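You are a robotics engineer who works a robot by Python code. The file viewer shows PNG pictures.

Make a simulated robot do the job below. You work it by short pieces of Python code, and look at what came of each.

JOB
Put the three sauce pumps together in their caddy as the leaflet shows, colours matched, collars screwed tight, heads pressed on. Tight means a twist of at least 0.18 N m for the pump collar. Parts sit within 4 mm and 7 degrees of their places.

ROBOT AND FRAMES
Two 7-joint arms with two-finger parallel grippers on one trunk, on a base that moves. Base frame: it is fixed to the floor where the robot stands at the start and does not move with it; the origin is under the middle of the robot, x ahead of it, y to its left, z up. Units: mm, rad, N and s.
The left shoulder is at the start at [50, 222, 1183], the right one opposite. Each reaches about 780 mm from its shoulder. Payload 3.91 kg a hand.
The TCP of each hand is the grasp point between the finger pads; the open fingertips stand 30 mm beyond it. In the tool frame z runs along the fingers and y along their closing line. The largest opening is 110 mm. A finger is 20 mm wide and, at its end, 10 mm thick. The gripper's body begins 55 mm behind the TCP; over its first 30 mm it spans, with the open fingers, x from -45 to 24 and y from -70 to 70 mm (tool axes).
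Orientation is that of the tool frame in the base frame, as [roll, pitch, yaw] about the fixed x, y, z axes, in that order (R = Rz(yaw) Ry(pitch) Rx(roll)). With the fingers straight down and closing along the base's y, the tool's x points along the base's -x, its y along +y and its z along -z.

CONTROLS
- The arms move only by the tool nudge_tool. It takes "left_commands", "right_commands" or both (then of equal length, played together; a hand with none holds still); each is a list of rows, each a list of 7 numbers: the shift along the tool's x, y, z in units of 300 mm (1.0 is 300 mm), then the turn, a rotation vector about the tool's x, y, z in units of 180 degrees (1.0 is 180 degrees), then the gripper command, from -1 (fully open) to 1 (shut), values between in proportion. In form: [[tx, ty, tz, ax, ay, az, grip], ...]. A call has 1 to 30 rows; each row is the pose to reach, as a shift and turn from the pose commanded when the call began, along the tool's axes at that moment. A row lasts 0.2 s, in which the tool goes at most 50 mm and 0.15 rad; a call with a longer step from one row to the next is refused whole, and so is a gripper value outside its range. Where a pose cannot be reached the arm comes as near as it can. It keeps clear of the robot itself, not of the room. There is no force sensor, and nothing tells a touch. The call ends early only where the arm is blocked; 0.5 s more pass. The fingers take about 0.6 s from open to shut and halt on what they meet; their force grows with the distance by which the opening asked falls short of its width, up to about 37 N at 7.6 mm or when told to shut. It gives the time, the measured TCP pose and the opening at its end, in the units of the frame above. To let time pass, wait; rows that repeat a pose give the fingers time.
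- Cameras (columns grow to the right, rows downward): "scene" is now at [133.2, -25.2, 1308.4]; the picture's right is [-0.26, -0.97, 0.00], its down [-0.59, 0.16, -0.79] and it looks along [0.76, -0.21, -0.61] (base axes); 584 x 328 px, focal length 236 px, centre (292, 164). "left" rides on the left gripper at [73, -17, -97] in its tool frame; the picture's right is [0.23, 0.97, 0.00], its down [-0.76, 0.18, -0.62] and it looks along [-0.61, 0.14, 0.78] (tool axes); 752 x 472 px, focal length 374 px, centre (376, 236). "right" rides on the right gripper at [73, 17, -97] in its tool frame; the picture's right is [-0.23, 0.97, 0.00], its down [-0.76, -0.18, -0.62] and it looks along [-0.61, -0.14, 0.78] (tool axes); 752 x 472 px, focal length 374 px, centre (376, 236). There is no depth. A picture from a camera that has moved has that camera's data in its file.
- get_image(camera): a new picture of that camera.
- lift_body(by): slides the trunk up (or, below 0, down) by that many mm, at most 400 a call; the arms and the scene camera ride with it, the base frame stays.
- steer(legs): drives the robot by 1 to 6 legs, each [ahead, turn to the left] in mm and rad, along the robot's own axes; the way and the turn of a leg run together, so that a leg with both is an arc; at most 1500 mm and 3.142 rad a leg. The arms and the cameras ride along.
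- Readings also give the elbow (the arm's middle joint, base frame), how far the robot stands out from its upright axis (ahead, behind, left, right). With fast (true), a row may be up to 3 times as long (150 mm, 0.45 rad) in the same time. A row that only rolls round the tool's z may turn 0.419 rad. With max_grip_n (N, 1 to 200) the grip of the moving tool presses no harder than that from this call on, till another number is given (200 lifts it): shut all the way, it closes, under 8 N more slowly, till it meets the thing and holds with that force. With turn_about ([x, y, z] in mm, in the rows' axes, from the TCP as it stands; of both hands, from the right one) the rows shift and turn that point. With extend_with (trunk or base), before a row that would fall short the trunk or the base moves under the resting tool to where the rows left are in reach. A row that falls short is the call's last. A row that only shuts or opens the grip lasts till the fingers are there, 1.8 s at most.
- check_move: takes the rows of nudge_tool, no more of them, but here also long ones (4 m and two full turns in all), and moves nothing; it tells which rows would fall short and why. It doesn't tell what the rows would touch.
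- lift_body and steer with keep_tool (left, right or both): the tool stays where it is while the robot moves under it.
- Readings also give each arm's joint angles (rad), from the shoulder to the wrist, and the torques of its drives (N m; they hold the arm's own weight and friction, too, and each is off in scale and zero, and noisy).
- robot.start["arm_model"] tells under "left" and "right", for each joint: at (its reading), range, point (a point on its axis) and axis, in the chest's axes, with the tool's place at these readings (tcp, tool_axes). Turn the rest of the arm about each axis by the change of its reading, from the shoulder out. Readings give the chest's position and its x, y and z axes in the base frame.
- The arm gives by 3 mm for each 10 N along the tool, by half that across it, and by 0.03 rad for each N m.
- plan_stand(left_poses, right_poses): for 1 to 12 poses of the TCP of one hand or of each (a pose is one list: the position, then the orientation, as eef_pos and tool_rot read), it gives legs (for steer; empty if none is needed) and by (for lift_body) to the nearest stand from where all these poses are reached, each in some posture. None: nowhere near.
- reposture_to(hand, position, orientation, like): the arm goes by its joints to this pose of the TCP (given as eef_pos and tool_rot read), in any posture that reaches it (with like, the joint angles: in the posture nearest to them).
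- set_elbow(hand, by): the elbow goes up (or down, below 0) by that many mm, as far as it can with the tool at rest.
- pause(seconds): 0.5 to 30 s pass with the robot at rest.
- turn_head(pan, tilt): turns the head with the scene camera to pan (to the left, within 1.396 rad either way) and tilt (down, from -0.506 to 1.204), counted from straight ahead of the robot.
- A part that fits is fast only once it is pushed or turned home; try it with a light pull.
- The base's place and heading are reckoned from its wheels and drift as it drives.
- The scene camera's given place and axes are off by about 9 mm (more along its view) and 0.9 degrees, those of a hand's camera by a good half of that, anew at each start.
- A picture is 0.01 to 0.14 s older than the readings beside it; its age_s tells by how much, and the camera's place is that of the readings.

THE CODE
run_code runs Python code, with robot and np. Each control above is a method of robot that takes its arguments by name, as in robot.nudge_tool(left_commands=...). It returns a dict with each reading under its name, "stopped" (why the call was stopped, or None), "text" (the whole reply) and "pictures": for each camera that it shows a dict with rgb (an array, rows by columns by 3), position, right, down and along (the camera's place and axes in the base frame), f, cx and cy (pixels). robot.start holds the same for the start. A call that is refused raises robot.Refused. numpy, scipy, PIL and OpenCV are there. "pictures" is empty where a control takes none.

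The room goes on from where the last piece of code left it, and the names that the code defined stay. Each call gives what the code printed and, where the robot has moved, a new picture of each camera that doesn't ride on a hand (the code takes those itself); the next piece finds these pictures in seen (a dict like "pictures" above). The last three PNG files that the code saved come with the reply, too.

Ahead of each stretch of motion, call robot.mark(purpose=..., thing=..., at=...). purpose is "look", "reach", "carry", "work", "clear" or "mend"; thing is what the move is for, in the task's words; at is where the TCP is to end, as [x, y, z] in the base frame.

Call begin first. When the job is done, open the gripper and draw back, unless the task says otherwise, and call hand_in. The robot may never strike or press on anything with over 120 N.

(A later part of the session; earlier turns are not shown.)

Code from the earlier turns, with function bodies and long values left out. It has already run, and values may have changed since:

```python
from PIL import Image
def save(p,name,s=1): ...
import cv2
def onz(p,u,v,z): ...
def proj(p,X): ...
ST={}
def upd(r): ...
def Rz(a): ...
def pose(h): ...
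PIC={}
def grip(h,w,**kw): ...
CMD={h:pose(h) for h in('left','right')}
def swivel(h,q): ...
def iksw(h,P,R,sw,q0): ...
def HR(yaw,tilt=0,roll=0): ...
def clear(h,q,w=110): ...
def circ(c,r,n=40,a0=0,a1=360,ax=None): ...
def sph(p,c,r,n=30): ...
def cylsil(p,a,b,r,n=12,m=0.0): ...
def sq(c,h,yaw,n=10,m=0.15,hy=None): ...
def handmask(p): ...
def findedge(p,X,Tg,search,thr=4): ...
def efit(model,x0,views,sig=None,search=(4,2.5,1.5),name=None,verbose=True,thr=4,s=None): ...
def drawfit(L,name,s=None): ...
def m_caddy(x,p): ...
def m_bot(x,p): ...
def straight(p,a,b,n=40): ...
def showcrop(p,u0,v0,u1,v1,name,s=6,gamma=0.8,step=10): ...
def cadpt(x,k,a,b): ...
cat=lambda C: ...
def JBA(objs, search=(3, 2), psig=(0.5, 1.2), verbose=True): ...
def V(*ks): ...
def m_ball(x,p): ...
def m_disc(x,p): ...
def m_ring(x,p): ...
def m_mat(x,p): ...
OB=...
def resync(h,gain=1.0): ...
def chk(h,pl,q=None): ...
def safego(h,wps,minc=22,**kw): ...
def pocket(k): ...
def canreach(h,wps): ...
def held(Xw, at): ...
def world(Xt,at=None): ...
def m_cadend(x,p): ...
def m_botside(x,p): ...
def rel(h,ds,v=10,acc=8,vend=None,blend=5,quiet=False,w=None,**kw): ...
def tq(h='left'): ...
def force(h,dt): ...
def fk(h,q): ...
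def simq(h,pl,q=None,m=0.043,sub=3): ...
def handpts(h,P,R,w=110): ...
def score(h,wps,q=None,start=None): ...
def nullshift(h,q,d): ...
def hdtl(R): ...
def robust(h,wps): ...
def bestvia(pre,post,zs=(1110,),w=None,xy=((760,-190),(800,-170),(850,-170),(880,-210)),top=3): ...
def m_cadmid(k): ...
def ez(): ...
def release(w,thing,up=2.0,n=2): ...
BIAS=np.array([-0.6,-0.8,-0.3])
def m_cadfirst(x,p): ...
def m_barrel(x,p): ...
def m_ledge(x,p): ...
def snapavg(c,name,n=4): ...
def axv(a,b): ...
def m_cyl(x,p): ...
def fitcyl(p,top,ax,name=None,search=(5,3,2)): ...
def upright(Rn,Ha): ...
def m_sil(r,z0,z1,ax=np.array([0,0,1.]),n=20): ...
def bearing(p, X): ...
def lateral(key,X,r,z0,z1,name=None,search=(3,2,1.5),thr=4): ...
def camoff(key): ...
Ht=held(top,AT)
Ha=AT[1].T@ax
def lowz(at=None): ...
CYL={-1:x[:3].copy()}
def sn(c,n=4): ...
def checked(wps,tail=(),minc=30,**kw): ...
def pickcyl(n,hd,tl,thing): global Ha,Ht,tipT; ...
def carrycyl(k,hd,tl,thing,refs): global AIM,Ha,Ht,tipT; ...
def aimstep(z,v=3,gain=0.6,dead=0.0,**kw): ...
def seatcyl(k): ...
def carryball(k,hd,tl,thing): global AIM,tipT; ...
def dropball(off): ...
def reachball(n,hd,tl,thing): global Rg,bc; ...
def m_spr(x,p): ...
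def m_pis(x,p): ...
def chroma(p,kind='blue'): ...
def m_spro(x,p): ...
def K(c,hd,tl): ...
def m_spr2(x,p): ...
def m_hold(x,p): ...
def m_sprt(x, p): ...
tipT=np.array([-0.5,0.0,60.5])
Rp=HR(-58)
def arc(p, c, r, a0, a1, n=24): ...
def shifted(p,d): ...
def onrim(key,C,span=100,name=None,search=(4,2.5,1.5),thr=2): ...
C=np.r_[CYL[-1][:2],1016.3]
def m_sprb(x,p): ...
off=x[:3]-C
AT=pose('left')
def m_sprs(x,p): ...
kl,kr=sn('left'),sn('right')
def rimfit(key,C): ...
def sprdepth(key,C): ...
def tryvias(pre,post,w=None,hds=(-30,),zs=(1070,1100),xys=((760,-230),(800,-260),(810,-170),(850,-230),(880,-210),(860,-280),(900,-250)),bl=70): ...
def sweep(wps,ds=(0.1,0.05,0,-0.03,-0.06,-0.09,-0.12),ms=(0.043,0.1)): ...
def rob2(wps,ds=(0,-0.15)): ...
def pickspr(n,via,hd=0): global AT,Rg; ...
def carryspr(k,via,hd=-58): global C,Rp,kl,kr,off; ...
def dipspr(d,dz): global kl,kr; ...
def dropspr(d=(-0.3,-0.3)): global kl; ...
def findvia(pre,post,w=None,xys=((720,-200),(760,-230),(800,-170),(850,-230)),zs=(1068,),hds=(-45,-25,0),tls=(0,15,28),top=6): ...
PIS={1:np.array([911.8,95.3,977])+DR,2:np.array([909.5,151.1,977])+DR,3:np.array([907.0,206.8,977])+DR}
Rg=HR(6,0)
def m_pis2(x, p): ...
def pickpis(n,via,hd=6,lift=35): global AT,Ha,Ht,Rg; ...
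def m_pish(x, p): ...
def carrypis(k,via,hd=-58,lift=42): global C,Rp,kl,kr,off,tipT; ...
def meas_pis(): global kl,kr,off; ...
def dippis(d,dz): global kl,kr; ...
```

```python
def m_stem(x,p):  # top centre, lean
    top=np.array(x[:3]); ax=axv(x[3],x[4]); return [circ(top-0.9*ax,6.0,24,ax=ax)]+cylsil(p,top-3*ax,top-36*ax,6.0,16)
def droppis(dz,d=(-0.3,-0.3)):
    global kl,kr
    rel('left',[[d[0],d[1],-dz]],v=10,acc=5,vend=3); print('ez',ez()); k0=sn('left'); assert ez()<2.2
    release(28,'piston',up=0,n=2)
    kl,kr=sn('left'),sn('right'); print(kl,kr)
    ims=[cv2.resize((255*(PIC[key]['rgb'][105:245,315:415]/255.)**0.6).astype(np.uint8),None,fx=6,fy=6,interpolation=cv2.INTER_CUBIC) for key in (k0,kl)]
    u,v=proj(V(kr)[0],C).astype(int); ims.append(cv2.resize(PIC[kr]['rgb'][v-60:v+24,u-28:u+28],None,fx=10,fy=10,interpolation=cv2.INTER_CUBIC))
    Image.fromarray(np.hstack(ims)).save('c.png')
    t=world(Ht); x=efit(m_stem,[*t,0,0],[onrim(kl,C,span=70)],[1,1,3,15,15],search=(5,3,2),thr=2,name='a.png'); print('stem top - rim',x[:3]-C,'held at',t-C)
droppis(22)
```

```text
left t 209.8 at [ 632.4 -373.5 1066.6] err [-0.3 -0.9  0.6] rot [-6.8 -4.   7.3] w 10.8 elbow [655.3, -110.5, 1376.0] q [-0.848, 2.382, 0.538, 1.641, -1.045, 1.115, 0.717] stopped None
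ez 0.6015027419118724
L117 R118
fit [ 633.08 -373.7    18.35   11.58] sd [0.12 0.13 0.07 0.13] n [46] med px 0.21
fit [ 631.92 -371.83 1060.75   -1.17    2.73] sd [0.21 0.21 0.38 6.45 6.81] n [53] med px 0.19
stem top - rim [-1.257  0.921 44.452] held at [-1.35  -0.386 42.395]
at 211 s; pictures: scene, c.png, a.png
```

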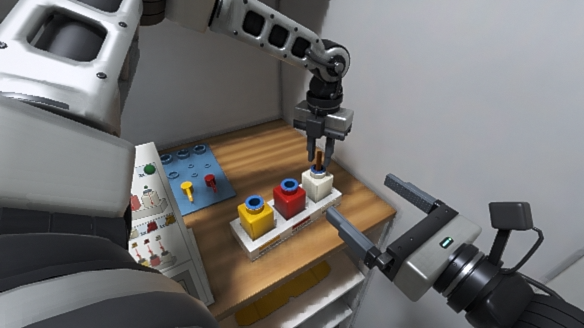

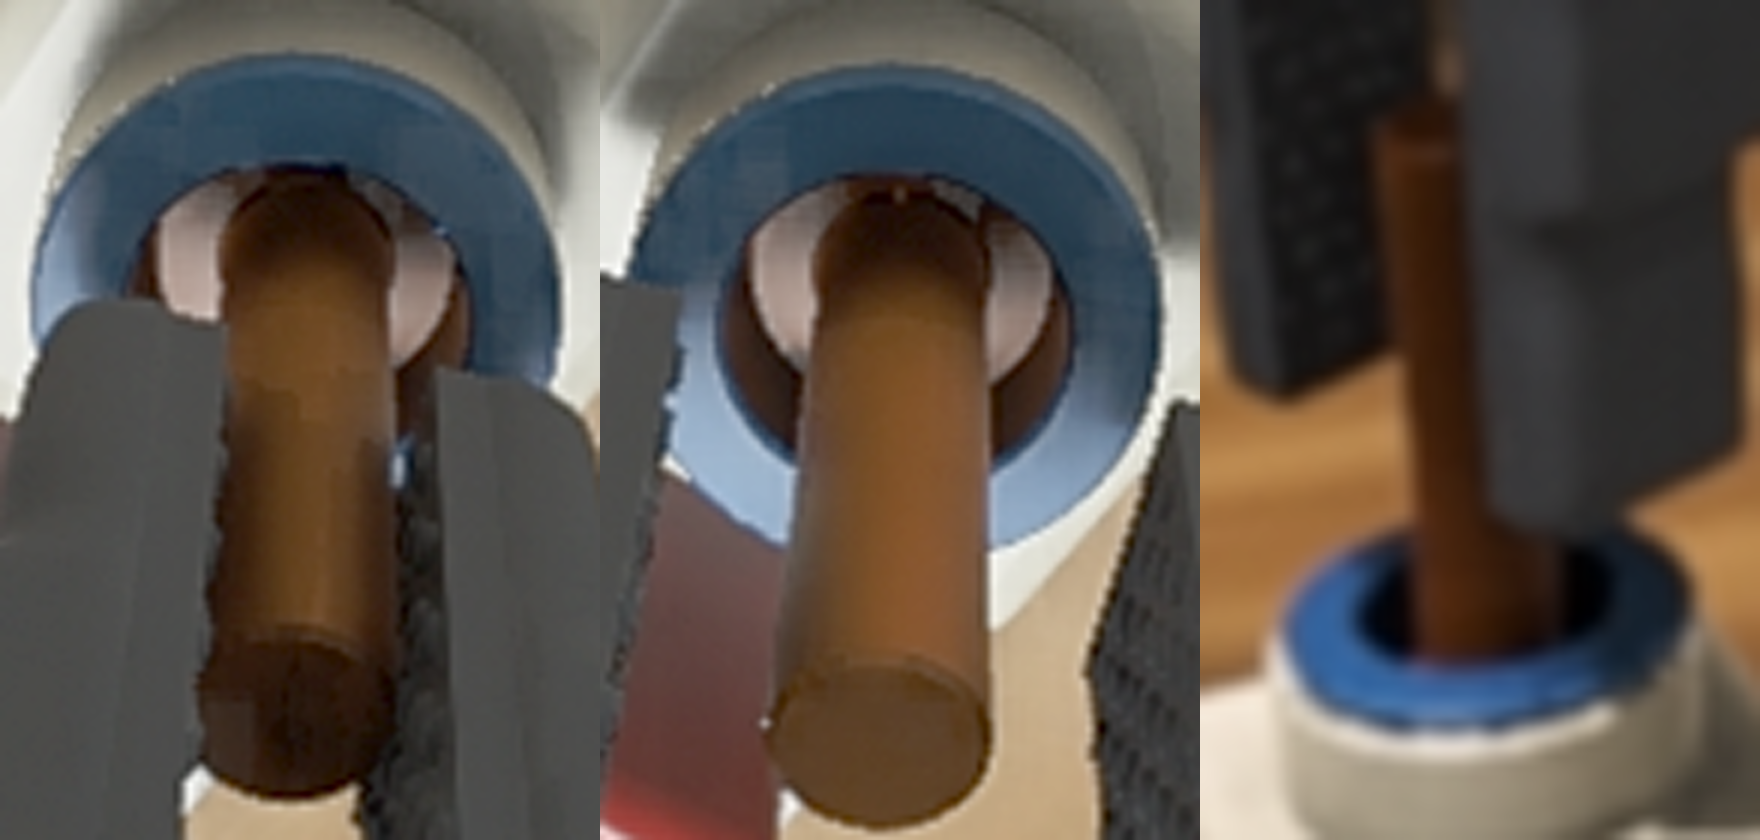

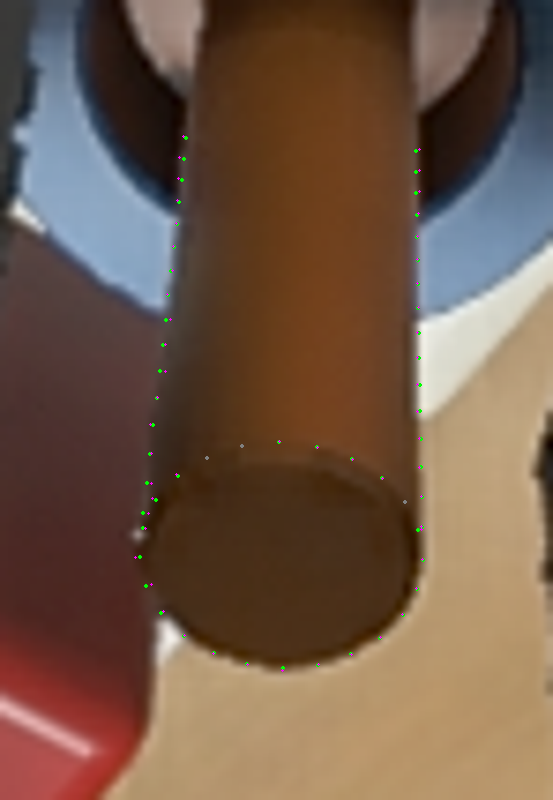

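```python
STEM={-1:C+[-1.0,0.7,44.3]}
P,R=CMD['left']; Rg=HR(10,0); G=PIS[2]+[0,0,5]-BIAS
via=findvia([(P+[0,0,52],R,30,12)],[(G+[-6,-12,75],Rg,28,30),(G+[0,0,38],Rg,28),(G,Rg)],30,xys=((720,-200),(760,-230),(800,-170),(850,-150),(850,-200)),zs=(1080,1100),hds=(-40,-20,0))
p=V('L109')[0]
print('collar3',onz(p,221/1.5,330/1.5,924),'white',onz(p,285/1.5,437/1.5,933.3),onz(p,175/1.5,408/1.5,925))
c3=efit(m_ring,[*onz(p,221/1.5,330/1.5,924)[:2],924,24.2,7],[p],[5,5,.1,.3,.3],search=(6,3,2),thr=2,name='f1.png')
cF=efit(m_ring,OB['colF'][1],[p],[5,5,.1,.3,.3],search=(6,3,2),thr=2)
showcrop(PIC['L109'],90,240,240,330,'f2.png',s=8,gamma=0.7)
```

```text
(75, 91, 0.1, 23, (850, -150), 1080, 0, 28, array([ 0.89,  1.97, -1.75,  1.03, -0.86,  1.07,  0.26]), array([ 650.,  159., 1299.]))
(71, 70, 0.1, 24, (760, -230), 1080, 0, 15, array([ 0.87,  1.97, -1.75,  1.03, -0.84,  1.06,  0.25]), array([ 651.,  158., 1301.]))
(68, 91, 0.1, 23, (850, -150), 1100, 0, 28, array([ 0.93,  1.98, -1.76,  1.03, -0.89,  1.08,  0.26]), array([ 649.,  161., 1297.]))
(70, 67, 0.1, 24, (760, -230), 1100, 0, 15, array([ 0.9 ,  1.97, -1.75,  1.03, -0.87,  1.07,  0.26]), array([ 650.,  160., 1299.]))
(64, 70, 0.1, 23, (800, -170), 1080, 0, 28, array([ 0.9 ,  1.97, -1.75,  1.03, -0.86,  1.07,  0.26]), array([ 650.,  159., 1299.]))
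(63, 65, 0.1, 23, (800, -170), 1100, 0, 28, array([ 0.93,  1.98, -1.76,  1.03, -0.89,  1.08,  0.27]), array([ 649.,  162., 1297.]))
collar3 [806.803 204.466 924.   ] white [761.91  174.003 933.3  ] [754.677 224.346 925.   ]
fit [805.74 203.95 924.    24.05   7.15] sd [0.12 0.08 0.1  0.06 0.07] n [50] med px 0.13
fit [812.4   59.89 923.91  24.     7.02] sd [0.12 0.08 0.1  0.08 0.07] n [44] med px 0.1
at 211 s; pictures: f1.png, f2.png
```

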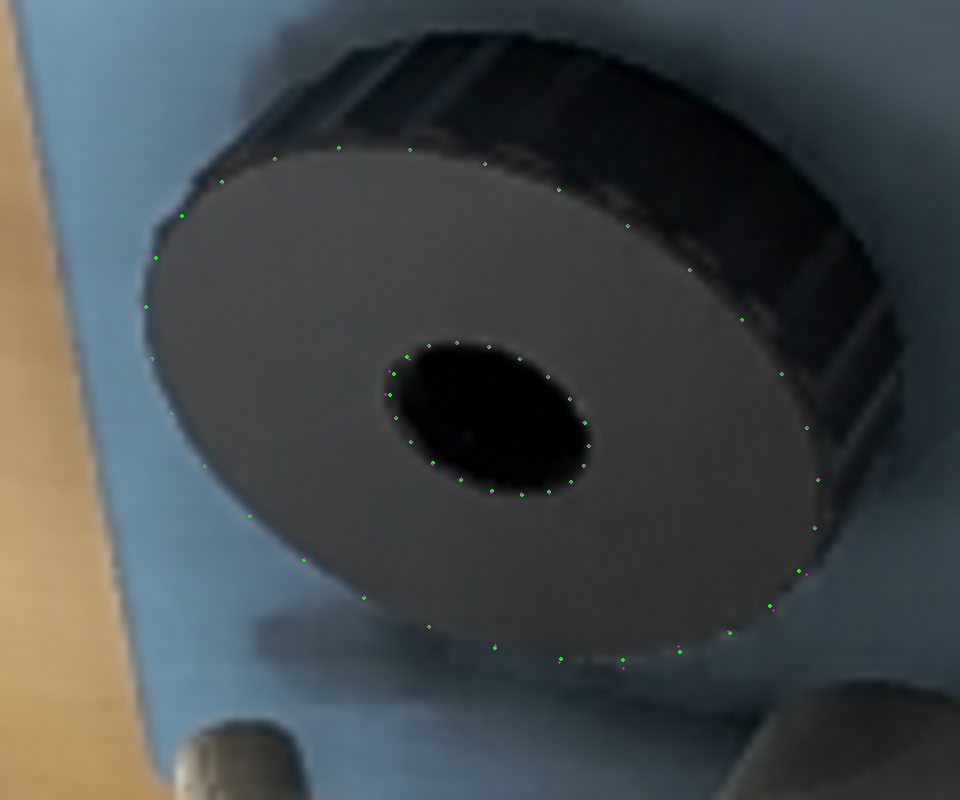

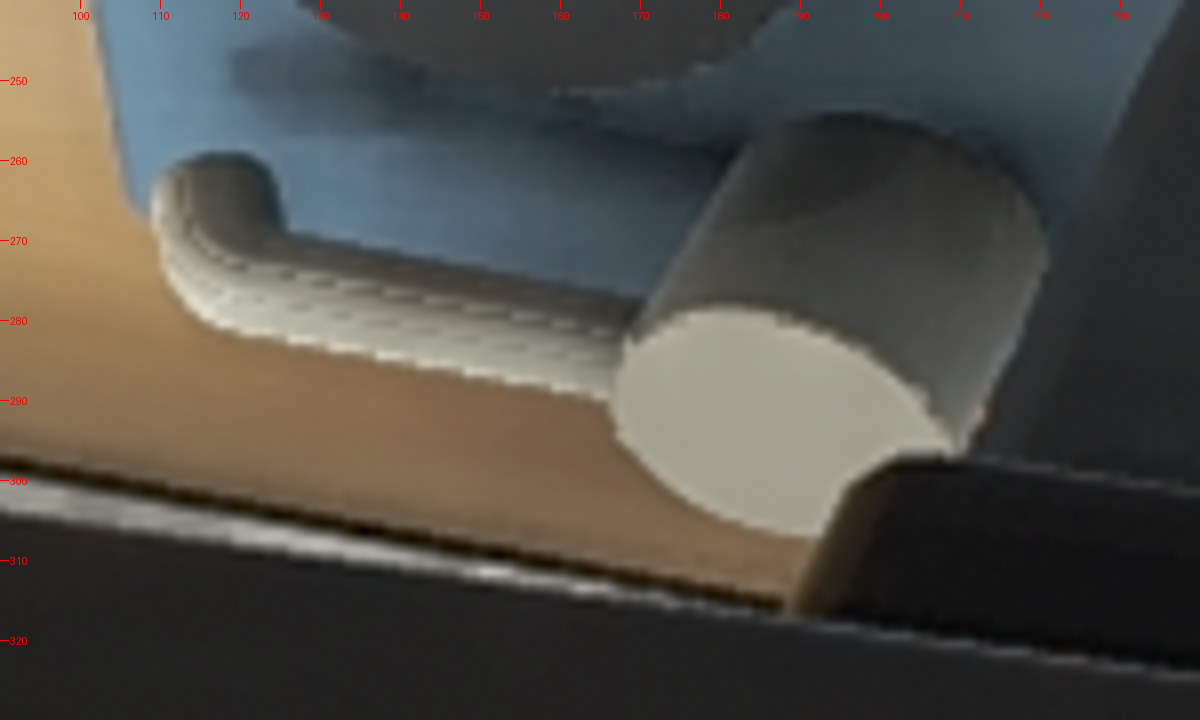

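```python
import textwrap
def pickpis(n,via,hd=6,lift=52):
    global Rg,AT,Ht,Ha
    P,R=CMD['left']; Rg=HR(hd,0); G=PIS[n]+[0,0,5]-BIAS
    robot.mark(purpose='reach',thing='piston',at=G.tolist())
    checked([(P+[0,0,lift],R,28,12),via,(G+[-6,-12,75],Rg,28,30),(G+[0,0,38],Rg,28)],[(G,Rg)])
    k=sn('left'); xs=efit(m_pis,[*PIS[n][:2],11.3,921,6.0],V(k),[3,3,.1,.5,.1],search=(6,3,2),thr=2); save(PIC[k],'a.png',1.5); print(k)
    assert np.hypot(*(xs[:2]-PIS[n][:2]))<3
    c=np.r_[(xs[:2]*2+PIS[n][:2])/3,977]; G=c+[0,0,5]-[-0.7,0.3,-0.7]
    safego('left',[(G+[0,0,12],Rg,28),(G,Rg,28)],v=16,acc=10,vend=4,blend=6)
    k=sn('left'); xs=efit(m_pis,[*c[:2],11.3,921,6.0],V(k),[3,3,.1,.5,.1],search=(6,3,2),thr=2); h=held([*xs[:2],977],pose('left')); print('in hand',h)
    assert abs(h[0])<2.5 and abs(h[1])<2
    grip('left',0,max_grip_n=16); k=sn('left'); AT=pose('left'); print(k)
    x=efit(m_pis2,[*xs[:2],977.3,0,0],V(k),[3,3,.5,30,30],search=(5,3,2),thr=2,name='c.png'); Ht=held(x[:3],AT); Ha=AT[1].T@axv(x[3],x[4]); print(Ht,Ha)
pickpis(2,([850,-150,1080],HR(0,25),28,70),hd=10)
P,R=CMD['left']
for v in ([830,-120,1120],[820,-150,1120],[800,-170,1120]):
    T=CYL[0]+[0,0,82]; hd=-58
    wps=[(P+[0,0,42],R,None,18),(v,HR(-22,0),None,70),(T+[3,2,26],HR(hd),None,14),(T,HR(hd)),(T-[0,0,36],HR(hd))]
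    print(hd,v,robust('left',wps))
```

```text
(73, 99, 0.1, 22, 0.19, array([ 0.89 ,  1.974, -1.75 ,  1.034, -0.856,  1.068,  0.254]))
every row is in reach
rows 21 clear arm/hand [94 99] ik err 0.1 q end [ 0.84  2.04 -1.63  1.06 -0.89  1.15  0.27] elbow [ 641.  165. 1317.]
left t 215.3 at [ 906.8  152.5 1019.6] err [-2.4 -0.9 -0.7] rot [-2.  -9.5 -0.5] w 27.8 elbow [638.3, 168.6, 1318.9] q [0.853, 2.051, -1.634, 1.087, -0.908, 1.134, 0.288] stopped None
   clear now (96, 208) chest z 1242.5
fit [908.64 151.56  10.9  920.93   5.9 ] sd [0.06 0.05 0.05 0.25 0.04] n [54] med px 0.24
L119
rows 4 clear arm/hand [ 79 213] ik err 0.1 q end [ 0.9   1.97 -1.75  1.04 -0.87  1.07  0.27] elbow [ 651.  160. 1301.]
left t 216.6 at [906.5 150.8 982.1] err [-2.8 -0.8 -0.6] rot [-2.  -9.5 -0.5] w 27.8 elbow [647.4, 161.8, 1304.0] q [0.89, 1.986, -1.747, 1.065, -0.869, 1.049, 0.272] stopped None
   clear now (80, 223) chest z 1242.5
fit [908.07 151.64  11.21 921.49   5.92] sd [0.05 0.04 0.04 0.18 0.04] n [50] med px 0.18
in hand [ 1.648 -0.571  5.113]
left t 217.9 at [906.7 150.7 982. ] err [-2.6 -0.9 -0.7] rot [-0.  -9.1 -0.5] w 10.9 elbow [649.1, 160.3, 1304.1] q [0.89, 1.984, -1.745, 1.063, -0.869, 1.049, 0.272] stopped None
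L121
fit [907.23 150.64 976.78  -4.33   0.43] sd [0.23 0.21 0.34 2.6  3.73] n [42] med px 0.16
[0.465 0.145 5.224] [ 0.005  0.    -1.   ]
-58 [830, -120, 1120] (-27, 91, 1.2, 20, 0.48, array([-0.638,  2.117,  0.439,  2.002, -1.265,  1.16 ,  0.877]))
-58 [820, -150, 1120] (-27, 96, 0.2, 20, 0.35, array([-0.622,  2.135,  0.411,  2.002, -1.249,  1.14 ,  0.87 ]))
-58 [800, -170, 1120] (-27, 97, 0.1, 20, 0.34, array([-0.627,  2.129,  0.42 ,  2.002, -1.255,  1.147,  0.873]))
at 218 s; pictures: scene, a.png, c.png
```

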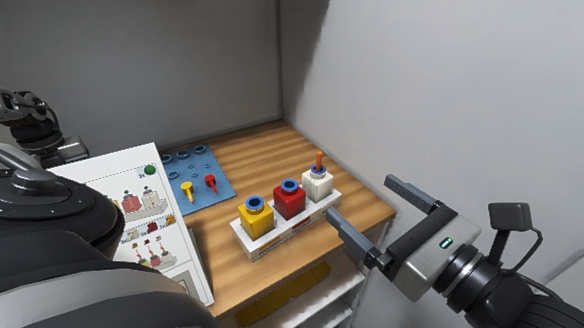

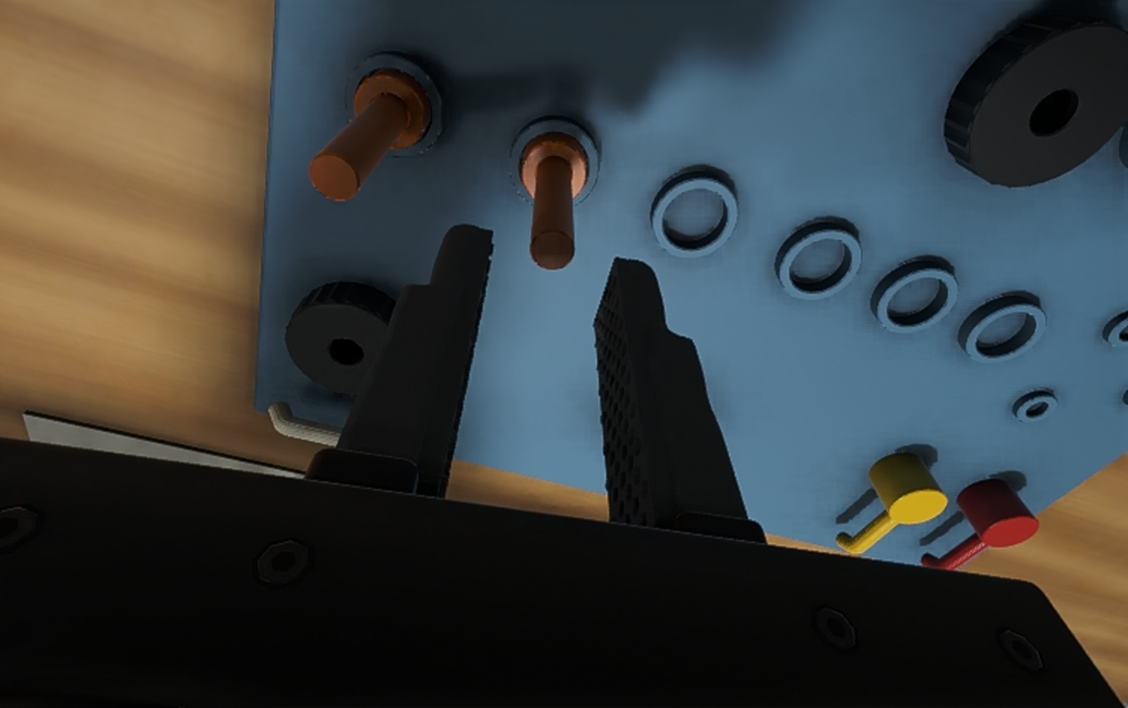

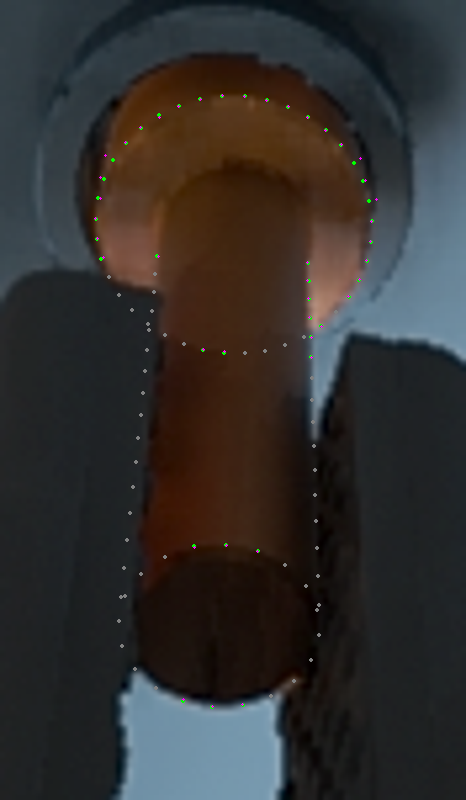

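```python
P,R=CMD['left']; T=CYL[0]+[0,0,50]
robot.mark(purpose='carry',thing='piston',at=T.tolist())
safego('left',[(P+[0,0,30],R,None,12),(P+[-15,-25,75],R)],v=26,acc=10)
q=np.array(ST['left_joint angles']); print('swivel',swivel('left',q),ST['left_elbow'])
for sw in (50,40,30,20,10,0):
    qq,e=iksw('left',*CMD['left'],sw,q); print(sw,round(swivel('left',qq)),qq.round(2),clear('left',qq,12))
```

```text
rows 6 clear arm/hand [ 82 187] ik err 0.1 q end [ 0.77  2.13 -1.48  1.23 -0.94  1.18  0.4 ] elbow [ 627.  171. 1346.]
left t 219.5 at [ 892.8  126.3 1057.3] err [-1.5 -0.3 -0.4] rot [-0.  -9.1 -0.5] w 10.9 elbow [622.7, 170.8, 1349.8] q [0.75, 2.147, -1.477, 1.244, -0.93, 1.162, 0.398] stopped None
   clear now (120, 185) chest z 1242.5
swivel 47.41514480252639 [622.7, 170.8, 1349.8]
50 50 [ 0.8   2.13 -1.48  1.23 -0.97  1.19  0.41] (115, 187, array([ 626.,  173., 1343.]))
40 40 [ 0.61  2.14 -1.47  1.23 -0.8   1.12  0.34] (128, 187, array([ 631.,  155., 1362.]))
30 30 [ 0.43  2.15 -1.46  1.23 -0.61  1.05  0.25] (139, 187, array([ 636.,  134., 1377.]))
20 20 [ 0.25  2.16 -1.46  1.23 -0.42  1.    0.15] (147, 187, array([ 643.,  111., 1388.]))
10 10 [ 0.08  2.18 -1.46  1.23 -0.21  0.97  0.03] (152, 187, array([ 649.,   86., 1395.]))
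0 0 [-0.09  2.19 -1.46  1.23  0.    0.96 -0.1 ] (155, 187, array([ 656.,   61., 1397.]))
at 220 s; pictures: scene
```

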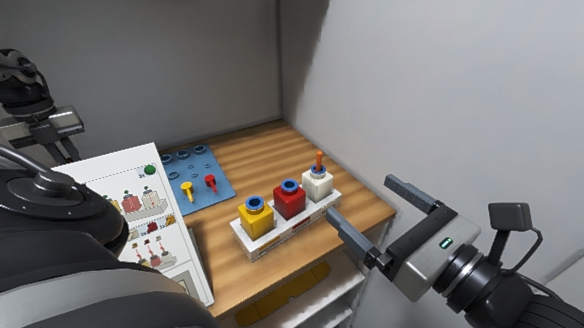

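```python
r=upd(robot.set_elbow(hand='left',by=32)); print('swivel',swivel('left',ST['left_joint angles']),ST['left_elbow'],pose('left')[0]-CMD['left'][0])
def carrypis(k,pre,hd=-58):
    global C,off,kl,kr,Rp,tipT
    tipT=Ht-70.3*Ha; Rp=upright(HR(hd),Ha); C=np.r_[CYL[k][:2],1016.3]; T=C+[0,0,6]-Rp@tipT-[0.3,-0.5,-0.8]
    robot.mark(purpose='carry',thing='piston',at=(T-[0,0,33]).tolist())
    checked(pre+[(T+[3,2,24],Rp,None,14),(T,Rp)],[(T-[0,0,38],Rp)],v=38,acc=10,vend=3)
    meas_pis()
carrypis(0,[([820,-140,1120],HR(-24,0),None,70)])
```

```text
swivel 33.349681124932786 [632.0, 142.4, 1374.8] [-1.325  0.093 -0.6  ]
(110, 93, 0.1, 18, 0.14, array([-0.49 ,  2.439,  0.1  ,  2.013, -0.961,  0.847,  0.704]))
every row is in reach
rows 20 clear arm/hand [109  93] ik err 0.1 q end [-0.39  2.43  0.11  2.   -0.9   0.96  0.66] elbow [ 627.  -43. 1443.]
left t 225.0 at [ 617.7 -288.4 1097. ] err [ 0.4 -0.6 -1.6] rot [-1.8 -1.2  4.3] w 10.9 elbow [649.2, -29.9, 1418.7] q [-0.421, 2.307, 0.216, 2.0, -1.031, 1.058, 0.756] stopped None
   clear now (159, 141) chest z 1240.0
L122 R123
fit [ 617.42 -288.57   18.34   12.23] sd [0.08 0.08 0.06 0.06] n [50] med px 0.2
fit [ 616.43 -288.02   18.94   11.12] sd [0.26 0.11 0.16 0.14] n [60] med px 0.45
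expected [ 0.191 -0.196  5.179]
fit [ 618.63 -289.68 1022.76   11.06] sd [0.04 0.05 0.1  0.04] n [48, 68] med px 0.19
tip-rim [ 0.896 -0.847  6.455]
at 225 s; pictures: scene, a.png, c.png
```

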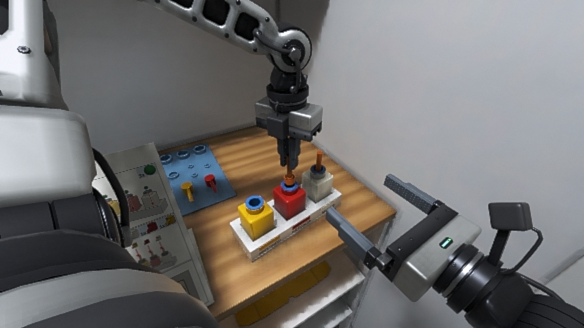

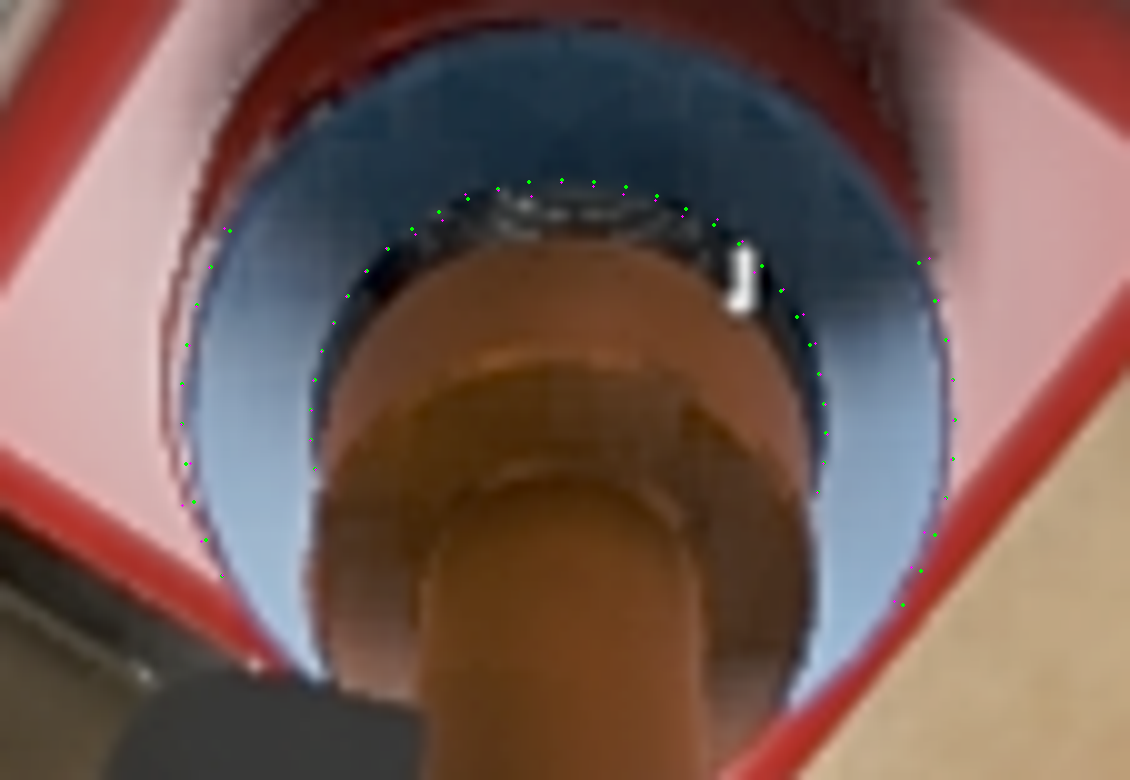

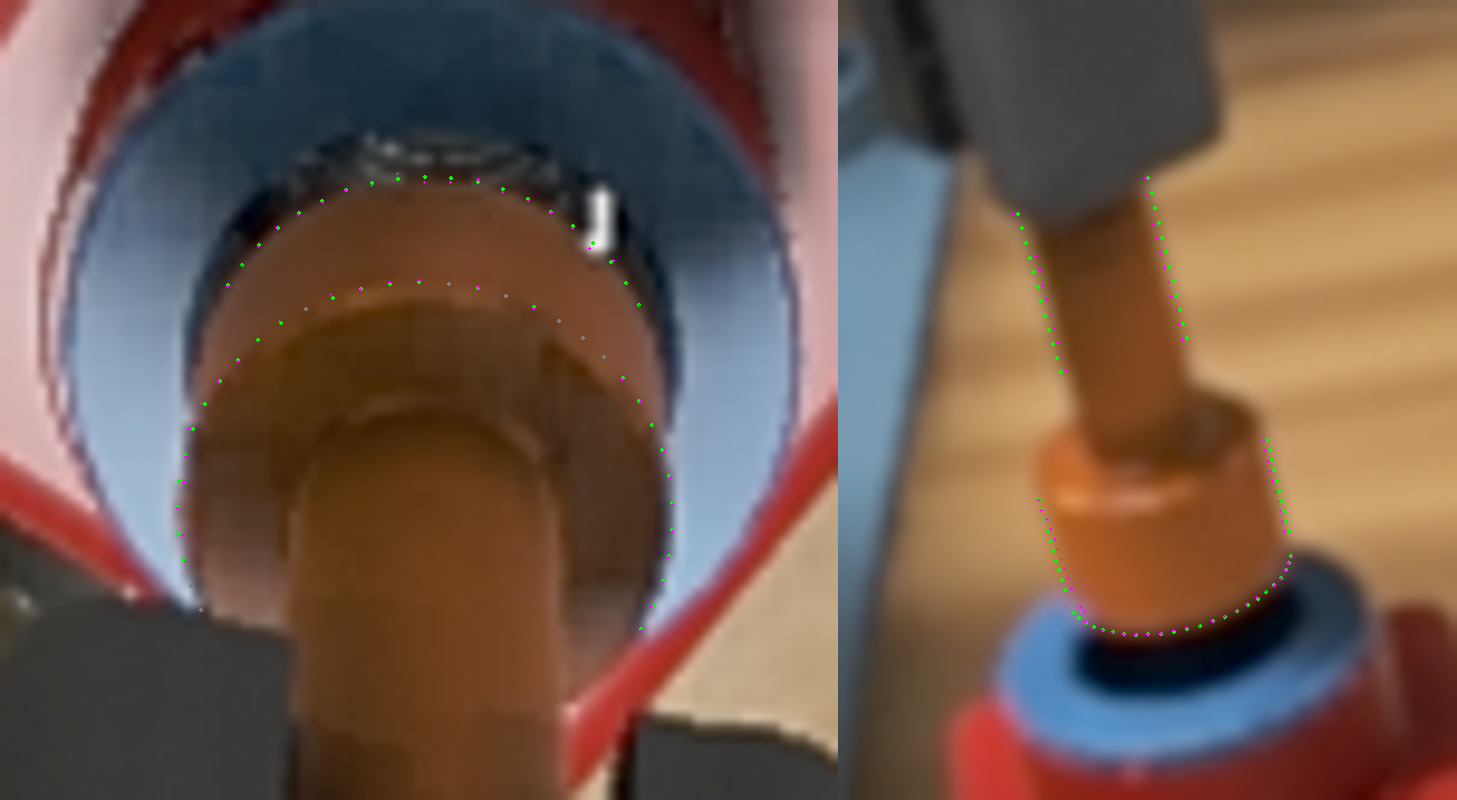

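```python
dippis([-0.95,0.5],11)
```

```text
left t 226.0 at [ 615.1 -287.6 1085.8] err [-1.2 -0.3 -1.8] rot [-2.2  1.2  5.3] w 10.9 elbow [651.9, -37.1, 1417.3] q [-0.447, 2.309, 0.209, 2.007, -1.049, 1.026, 0.77] stopped None
L124 R125 moved [ -2.6   0.8 -11.2]
at 226 s; pictures: scene, c.png
```

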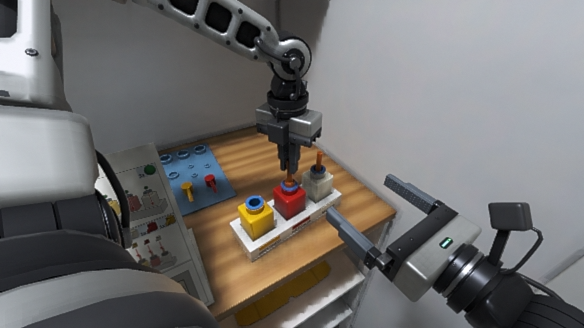

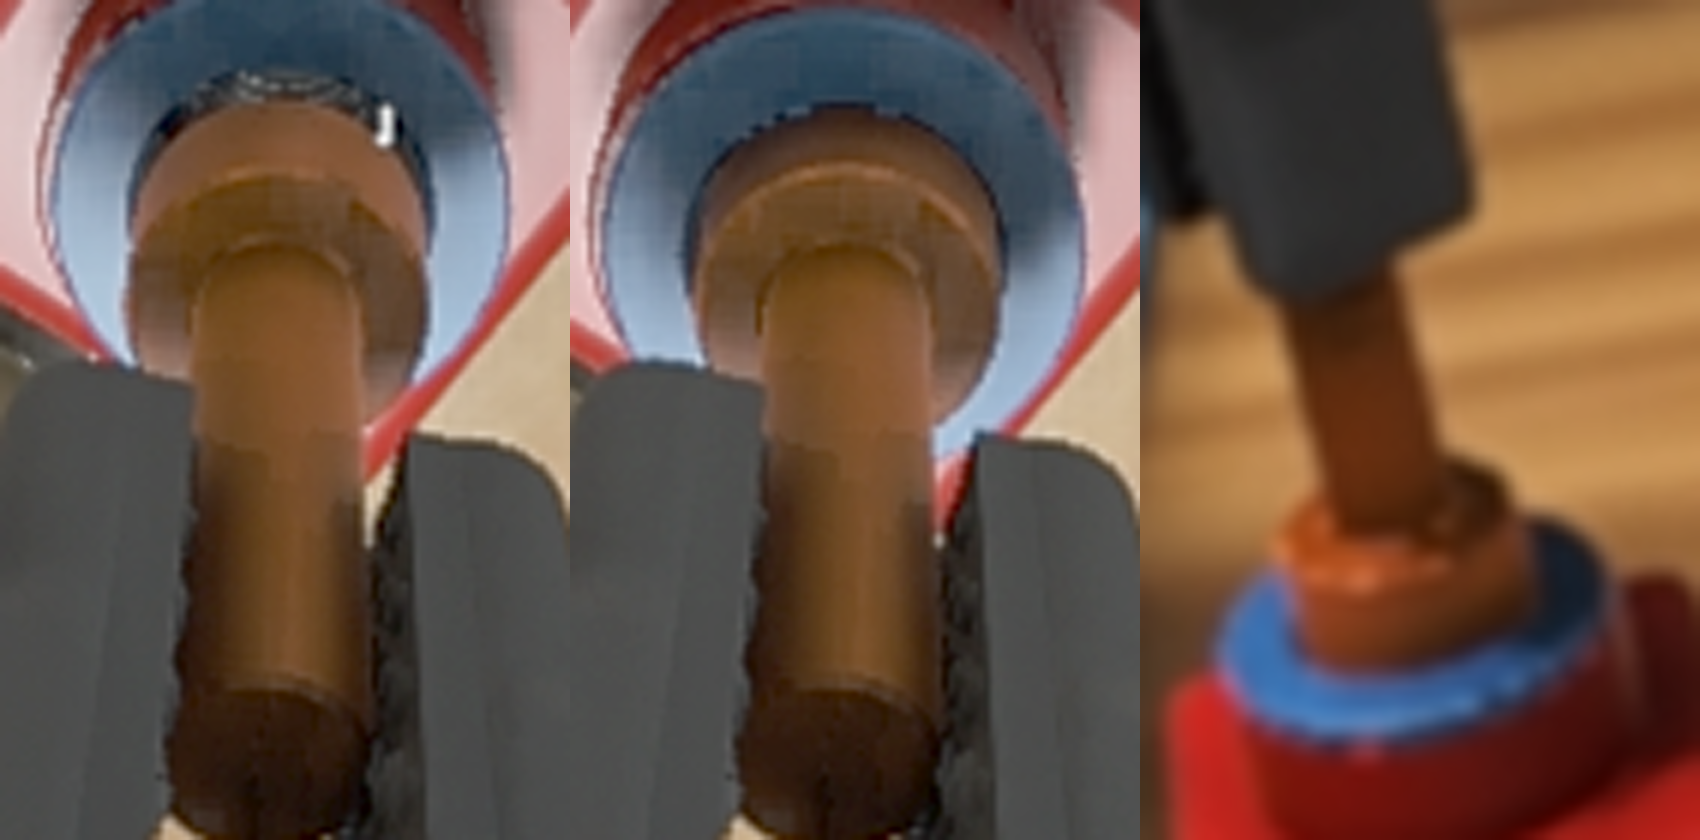

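```python
droppis(20.5,(0.2,0))
P,R=CMD['left']; Rg=HR(14,0); G=PIS[3]+[0,0,5]-BIAS
via=findvia([(P+[0,0,52],R,28,12)],[(G+[-6,-12,75],Rg,28,30),(G+[0,0,38],Rg,28),(G,Rg)],28,xys=((760,-200),(800,-170),(850,-150),(850,-100),(850,-200)),zs=(1085,),hds=(-40,-20,0))
```

```text
left t 227.3 at [ 617.7 -287.5 1066.4] err [ 1.2 -0.2 -0.7] rot [-3.9  0.1  5.3] w 10.9 elbow [655.7, -46.0, 1413.3] q [-0.499, 2.313, 0.201, 2.014, -1.086, 0.969, 0.789] stopped None
ez -0.7217745169996306
L127 R128
fit [ 618.26 -288.16   18.41   11.91] sd [0.12 0.13 0.07 0.14] n [47] med px 0.3
fit [ 616.86 -288.35 1060.62   -6.25    7.18] sd [0.18 0.19 0.35 6.07 6.51] n [56] med px 0.15
stem top - rim [-0.876  0.489 44.319] held at [ 0.102  0.823 44.88 ]
(75, 105, 0.1, 21, (800, -170), 1085, -40, 0, array([ 0.86,  1.97, -1.92,  0.9 , -0.62,  1.06,  0.09]), array([ 652.,  158., 1298.]))
(76, 97, 0.1, 21, (850, -100), 1085, -40, 0, array([ 0.85,  1.96, -1.92,  0.9 , -0.61,  1.06,  0.09]), array([ 653.,  157., 1299.]))
(74, 91, 0.1, 21, (760, -200), 1085, -40, 0, array([ 0.88,  1.97, -1.92,  0.9 , -0.64,  1.07,  0.1 ]), array([ 651.,  160., 1297.]))
(74, 95, 0.1, 21, (800, -170), 1085, -20, 0, array([ 0.88,  1.97, -1.92,  0.9 , -0.64,  1.07,  0.1 ]), array([ 651.,  160., 1297.]))
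(74, 89, 0.1, 21, (850, -100), 1085, -20, 0, array([ 0.87,  1.97, -1.92,  0.9 , -0.63,  1.06,  0.1 ]), array([ 652.,  159., 1298.]))
(77, 111, 0.1, 22, (850, -150), 1085, -40, 0, array([ 0.83,  1.96, -1.91,  0.9 , -0.59,  1.05,  0.08]), array([ 653.,  156., 1300.]))
at 228 s; pictures: scene, c.png, a.png
```

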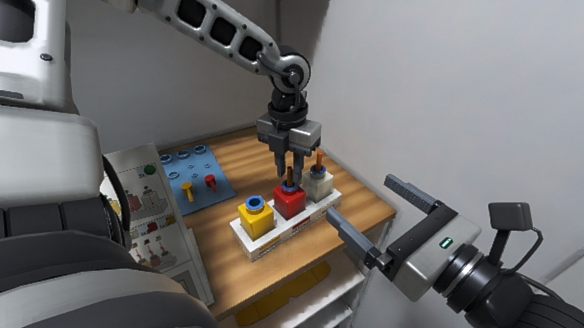

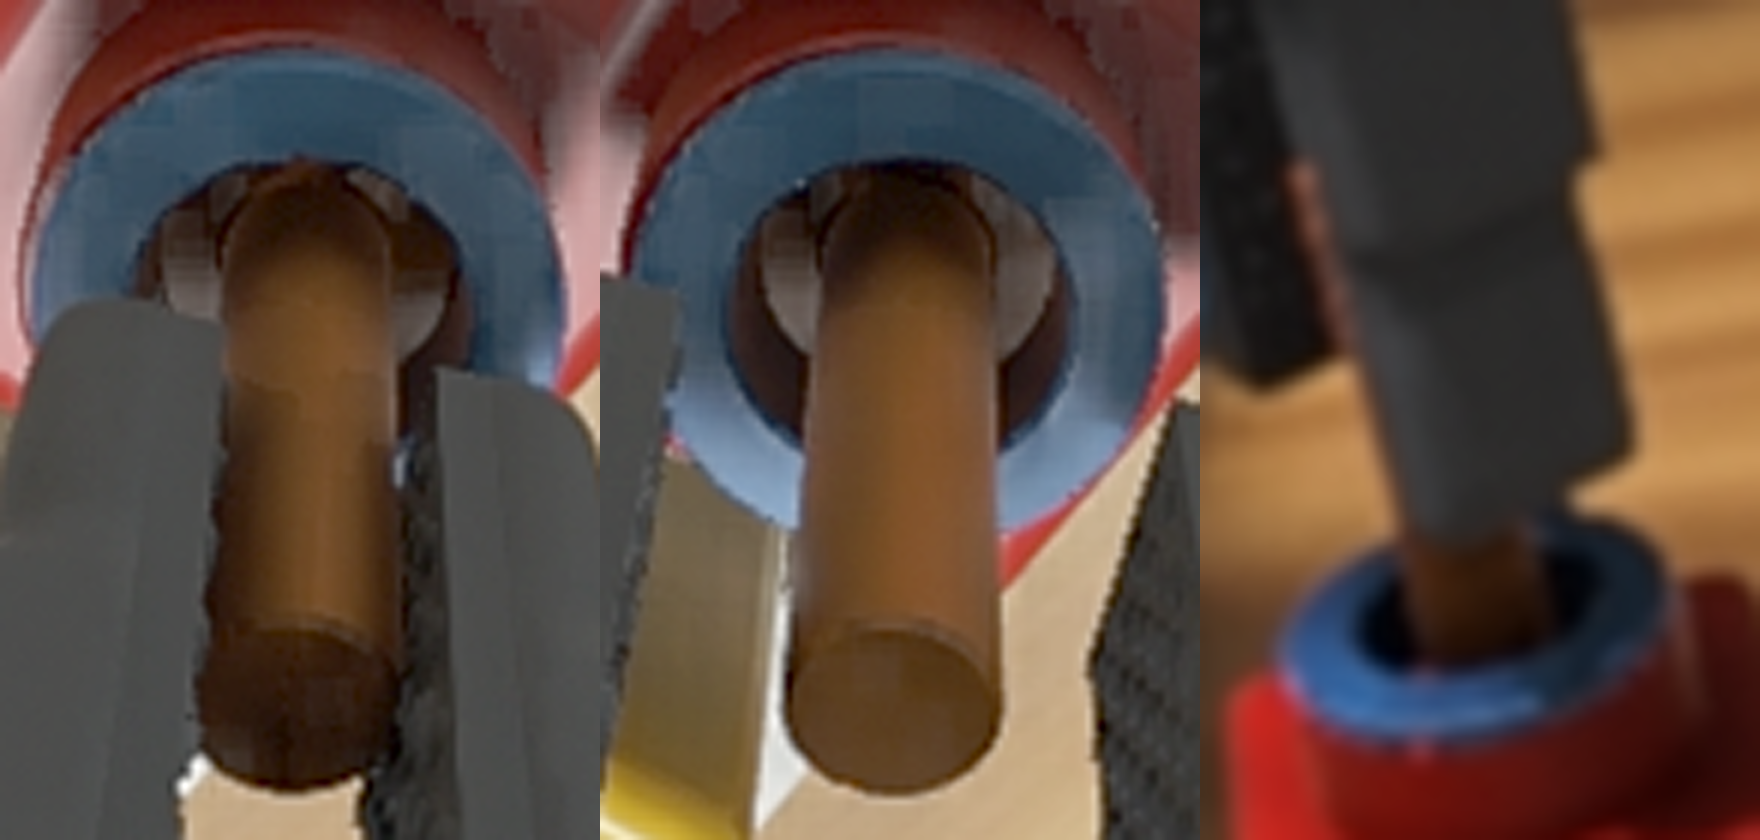

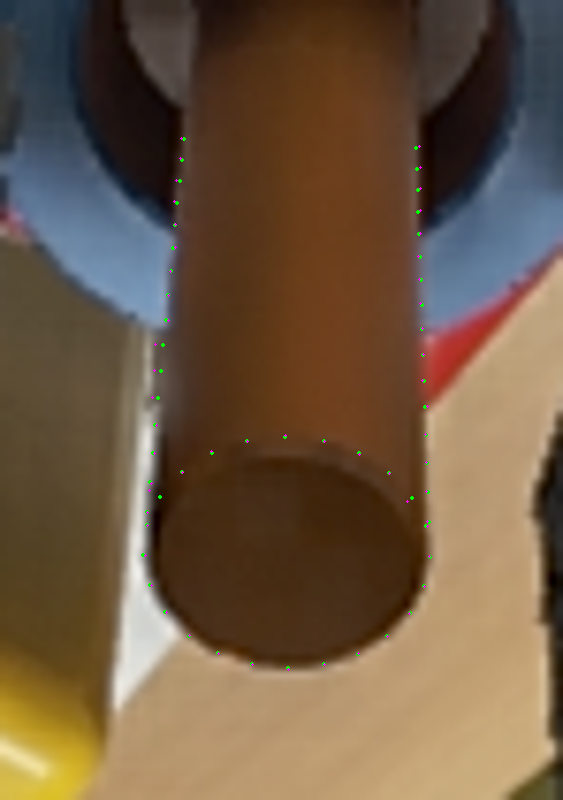

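```python
STEM[0]=C+[-0.6,0.4,44.3]
PIS[3][:2]=[906.0,207.6]
pickpis(3,([820,-150,1085],HR(-36,0),28,70),hd=14)
P,R=CMD['left']
for v,h in (([830,-120,1120],-22),([820,-150,1120],-22),([800,-180,1120],-22),([800,-180,1120],-40),([840,-160,1110],-40)):
    T=CYL[1]+[0,0,82]; hd=-55
    wps=[(P+[0,0,42],R,None,18),(v,HR(h,0),None,70),(T+[3,2,24],HR(hd),None,14),(T,HR(hd)),(T-[0,0,36],HR(hd))]
    print(h,v,robust('left',wps))
```

```text
(77, 102, 0.1, 21, 0.16, array([ 0.847,  1.966, -1.913,  0.901, -0.613,  1.058,  0.092]))
every row is in reach
rows 20 clear arm/hand [ 98 102] ik err 0.1 q end [ 0.77  2.03 -1.78  0.93 -0.65  1.13  0.11] elbow [ 644.  162. 1320.]
left t 232.4 at [ 906.4  209.1 1019.4] err [-0.2  0.7 -0.9] rot [-4.  -3.1  5.6] w 27.9 elbow [641.5, 160.1, 1317.8] q [0.763, 2.03, -1.792, 0.925, -0.627, 1.121, 0.106] stopped None
   clear now (99, 207) chest z 1240.0
fit [906.73 208.54  11.16 921.36   5.9 ] sd [0.06 0.05 0.05 0.24 0.04] n [54] med px 0.14
L129
rows 4 clear arm/hand [ 81 209] ik err 0.1 q end [ 0.83  1.96 -1.91  0.9  -0.59  1.06  0.09] elbow [ 653.  156. 1300.]
left t 233.5 at [906.7 207.  981.6] err [-0.5 -0.9 -1.1] rot [-2.5 -0.6  5.7] w 27.9 elbow [652.5, 157.0, 1299.7] q [0.827, 1.96, -1.915, 0.899, -0.583, 1.051, 0.086] stopped None
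   clear now (80, 222) chest z 1240.0
fit [907.02 207.9   11.23 921.75   5.89] sd [0.06 0.04 0.04 0.17 0.04] n [51] med px 0.19
in hand [ 0.536 -0.801  4.598]
left t 234.9 at [905.5 208.8 981.6] err [-1.7  0.9 -1.1] rot [-4.  -3.1  5.6] w 11.1 elbow [652.5, 157.0, 1299.7] q [0.831, 1.962, -1.918, 0.897, -0.581, 1.051, 0.082] stopped None
L131
fit [905.27 209.01 977.1   -5.77  10.52] sd [0.26 0.24 0.38 3.16 3.94] n [41] med px 0.2
[-0.182 -0.28   4.495] [-0.001 -0.007 -1.   ]
-22 [830, -120, 1120] (68, 39, 0.1, 20, 0.15, array([-0.127,  2.281, -0.178,  2.308, -1.169,  0.894,  0.852]))
-22 [820, -150, 1120] (76, 44, 0.1, 20, 0.16, array([-0.123,  2.267, -0.174,  2.308, -1.18 ,  0.908,  0.859]))
-22 [800, -180, 1120] (81, 48, 0.1, 20, 0.17, array([-0.123,  2.267, -0.174,  2.308, -1.18 ,  0.908,  0.859]))
-40 [800, -180, 1120] (81, 49, 0.1, 20, 0.17, array([-0.116,  2.239, -0.167,  2.308, -1.199,  0.935,  0.872]))
-40 [840, -160, 1110] (79, 48, 0.1, 21, 0.17, array([-0.098,  2.171, -0.148,  2.308, -1.245,  1.002,  0.902]))
at 235 s; pictures: scene, a.png, c.png
```

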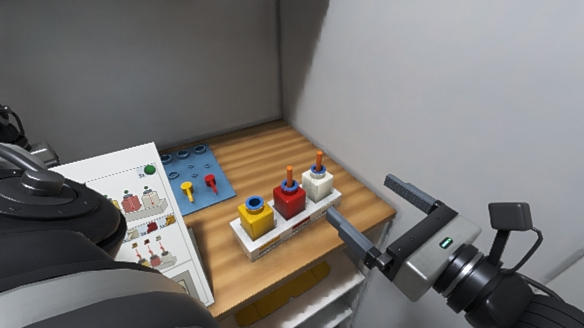

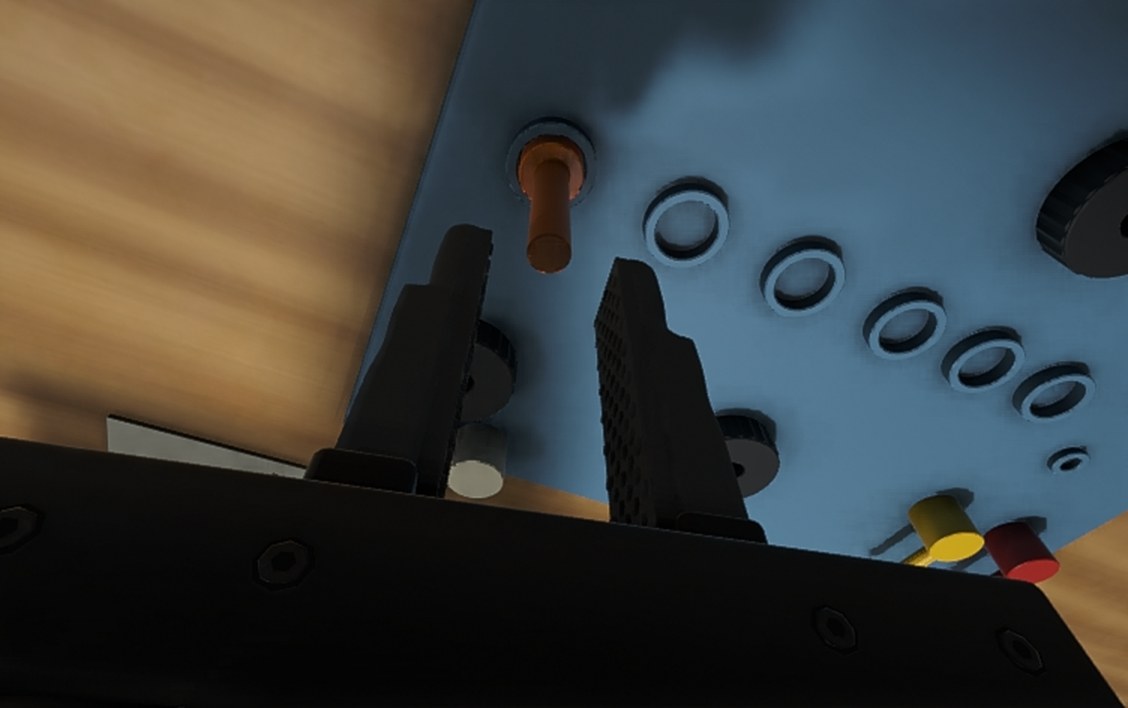

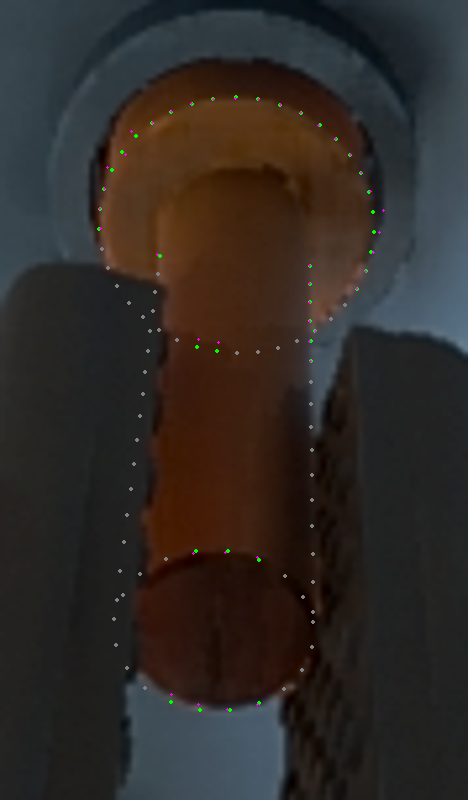

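```python
Ha=np.array([Ha[0],-0.001,-1.]); Ha/=np.linalg.norm(Ha); Ht[1]=0.05
P,R=CMD['left']
carrypis(1,[(P+[0,0,42],R,None,18),([800,-180,1120],HR(-30,0),None,70)],hd=-55)
```

```text
(81, 49, 0.1, 21, 0.16, array([-0.132,  2.254, -0.172,  2.31 , -1.198,  0.911,  0.872]))
every row is in reach
rows 23 clear arm/hand [84 48] ik err 0.1 q end [-0.    2.28 -0.16  2.29 -1.08  1.02  0.8 ] elbow [ 634.   48. 1430.]
left t 239.8 at [ 604.5 -201.3 1097.2] err [ 0.4 -0.2 -0.7] rot [-2.7 -1.4  4.9] w 11.1 elbow [641.4, 53.0, 1419.2] q [0.0, 2.224, -0.143, 2.292, -1.121, 1.061, 0.834] stopped None
   clear now (97, 56) chest z 1239.9
L132 R133
fit [ 604.85 -201.05   18.43   11.46] sd [0.08 0.09 0.05 0.09] n [48] med px 0.31
fit [ 603.75 -202.35   18.59   11.26] sd [0.23 0.13 0.16 0.12] n [57] med px 0.22
expected [0.201 0.113 6.105]
fit [ 603.96 -201.93 1022.39   11.06] sd [0.04 0.05 0.1  0.04] n [48, 67] med px 0.19
tip-rim [-0.301 -0.441  6.09 ]
at 240 s; pictures: scene, a.png, c.png
```

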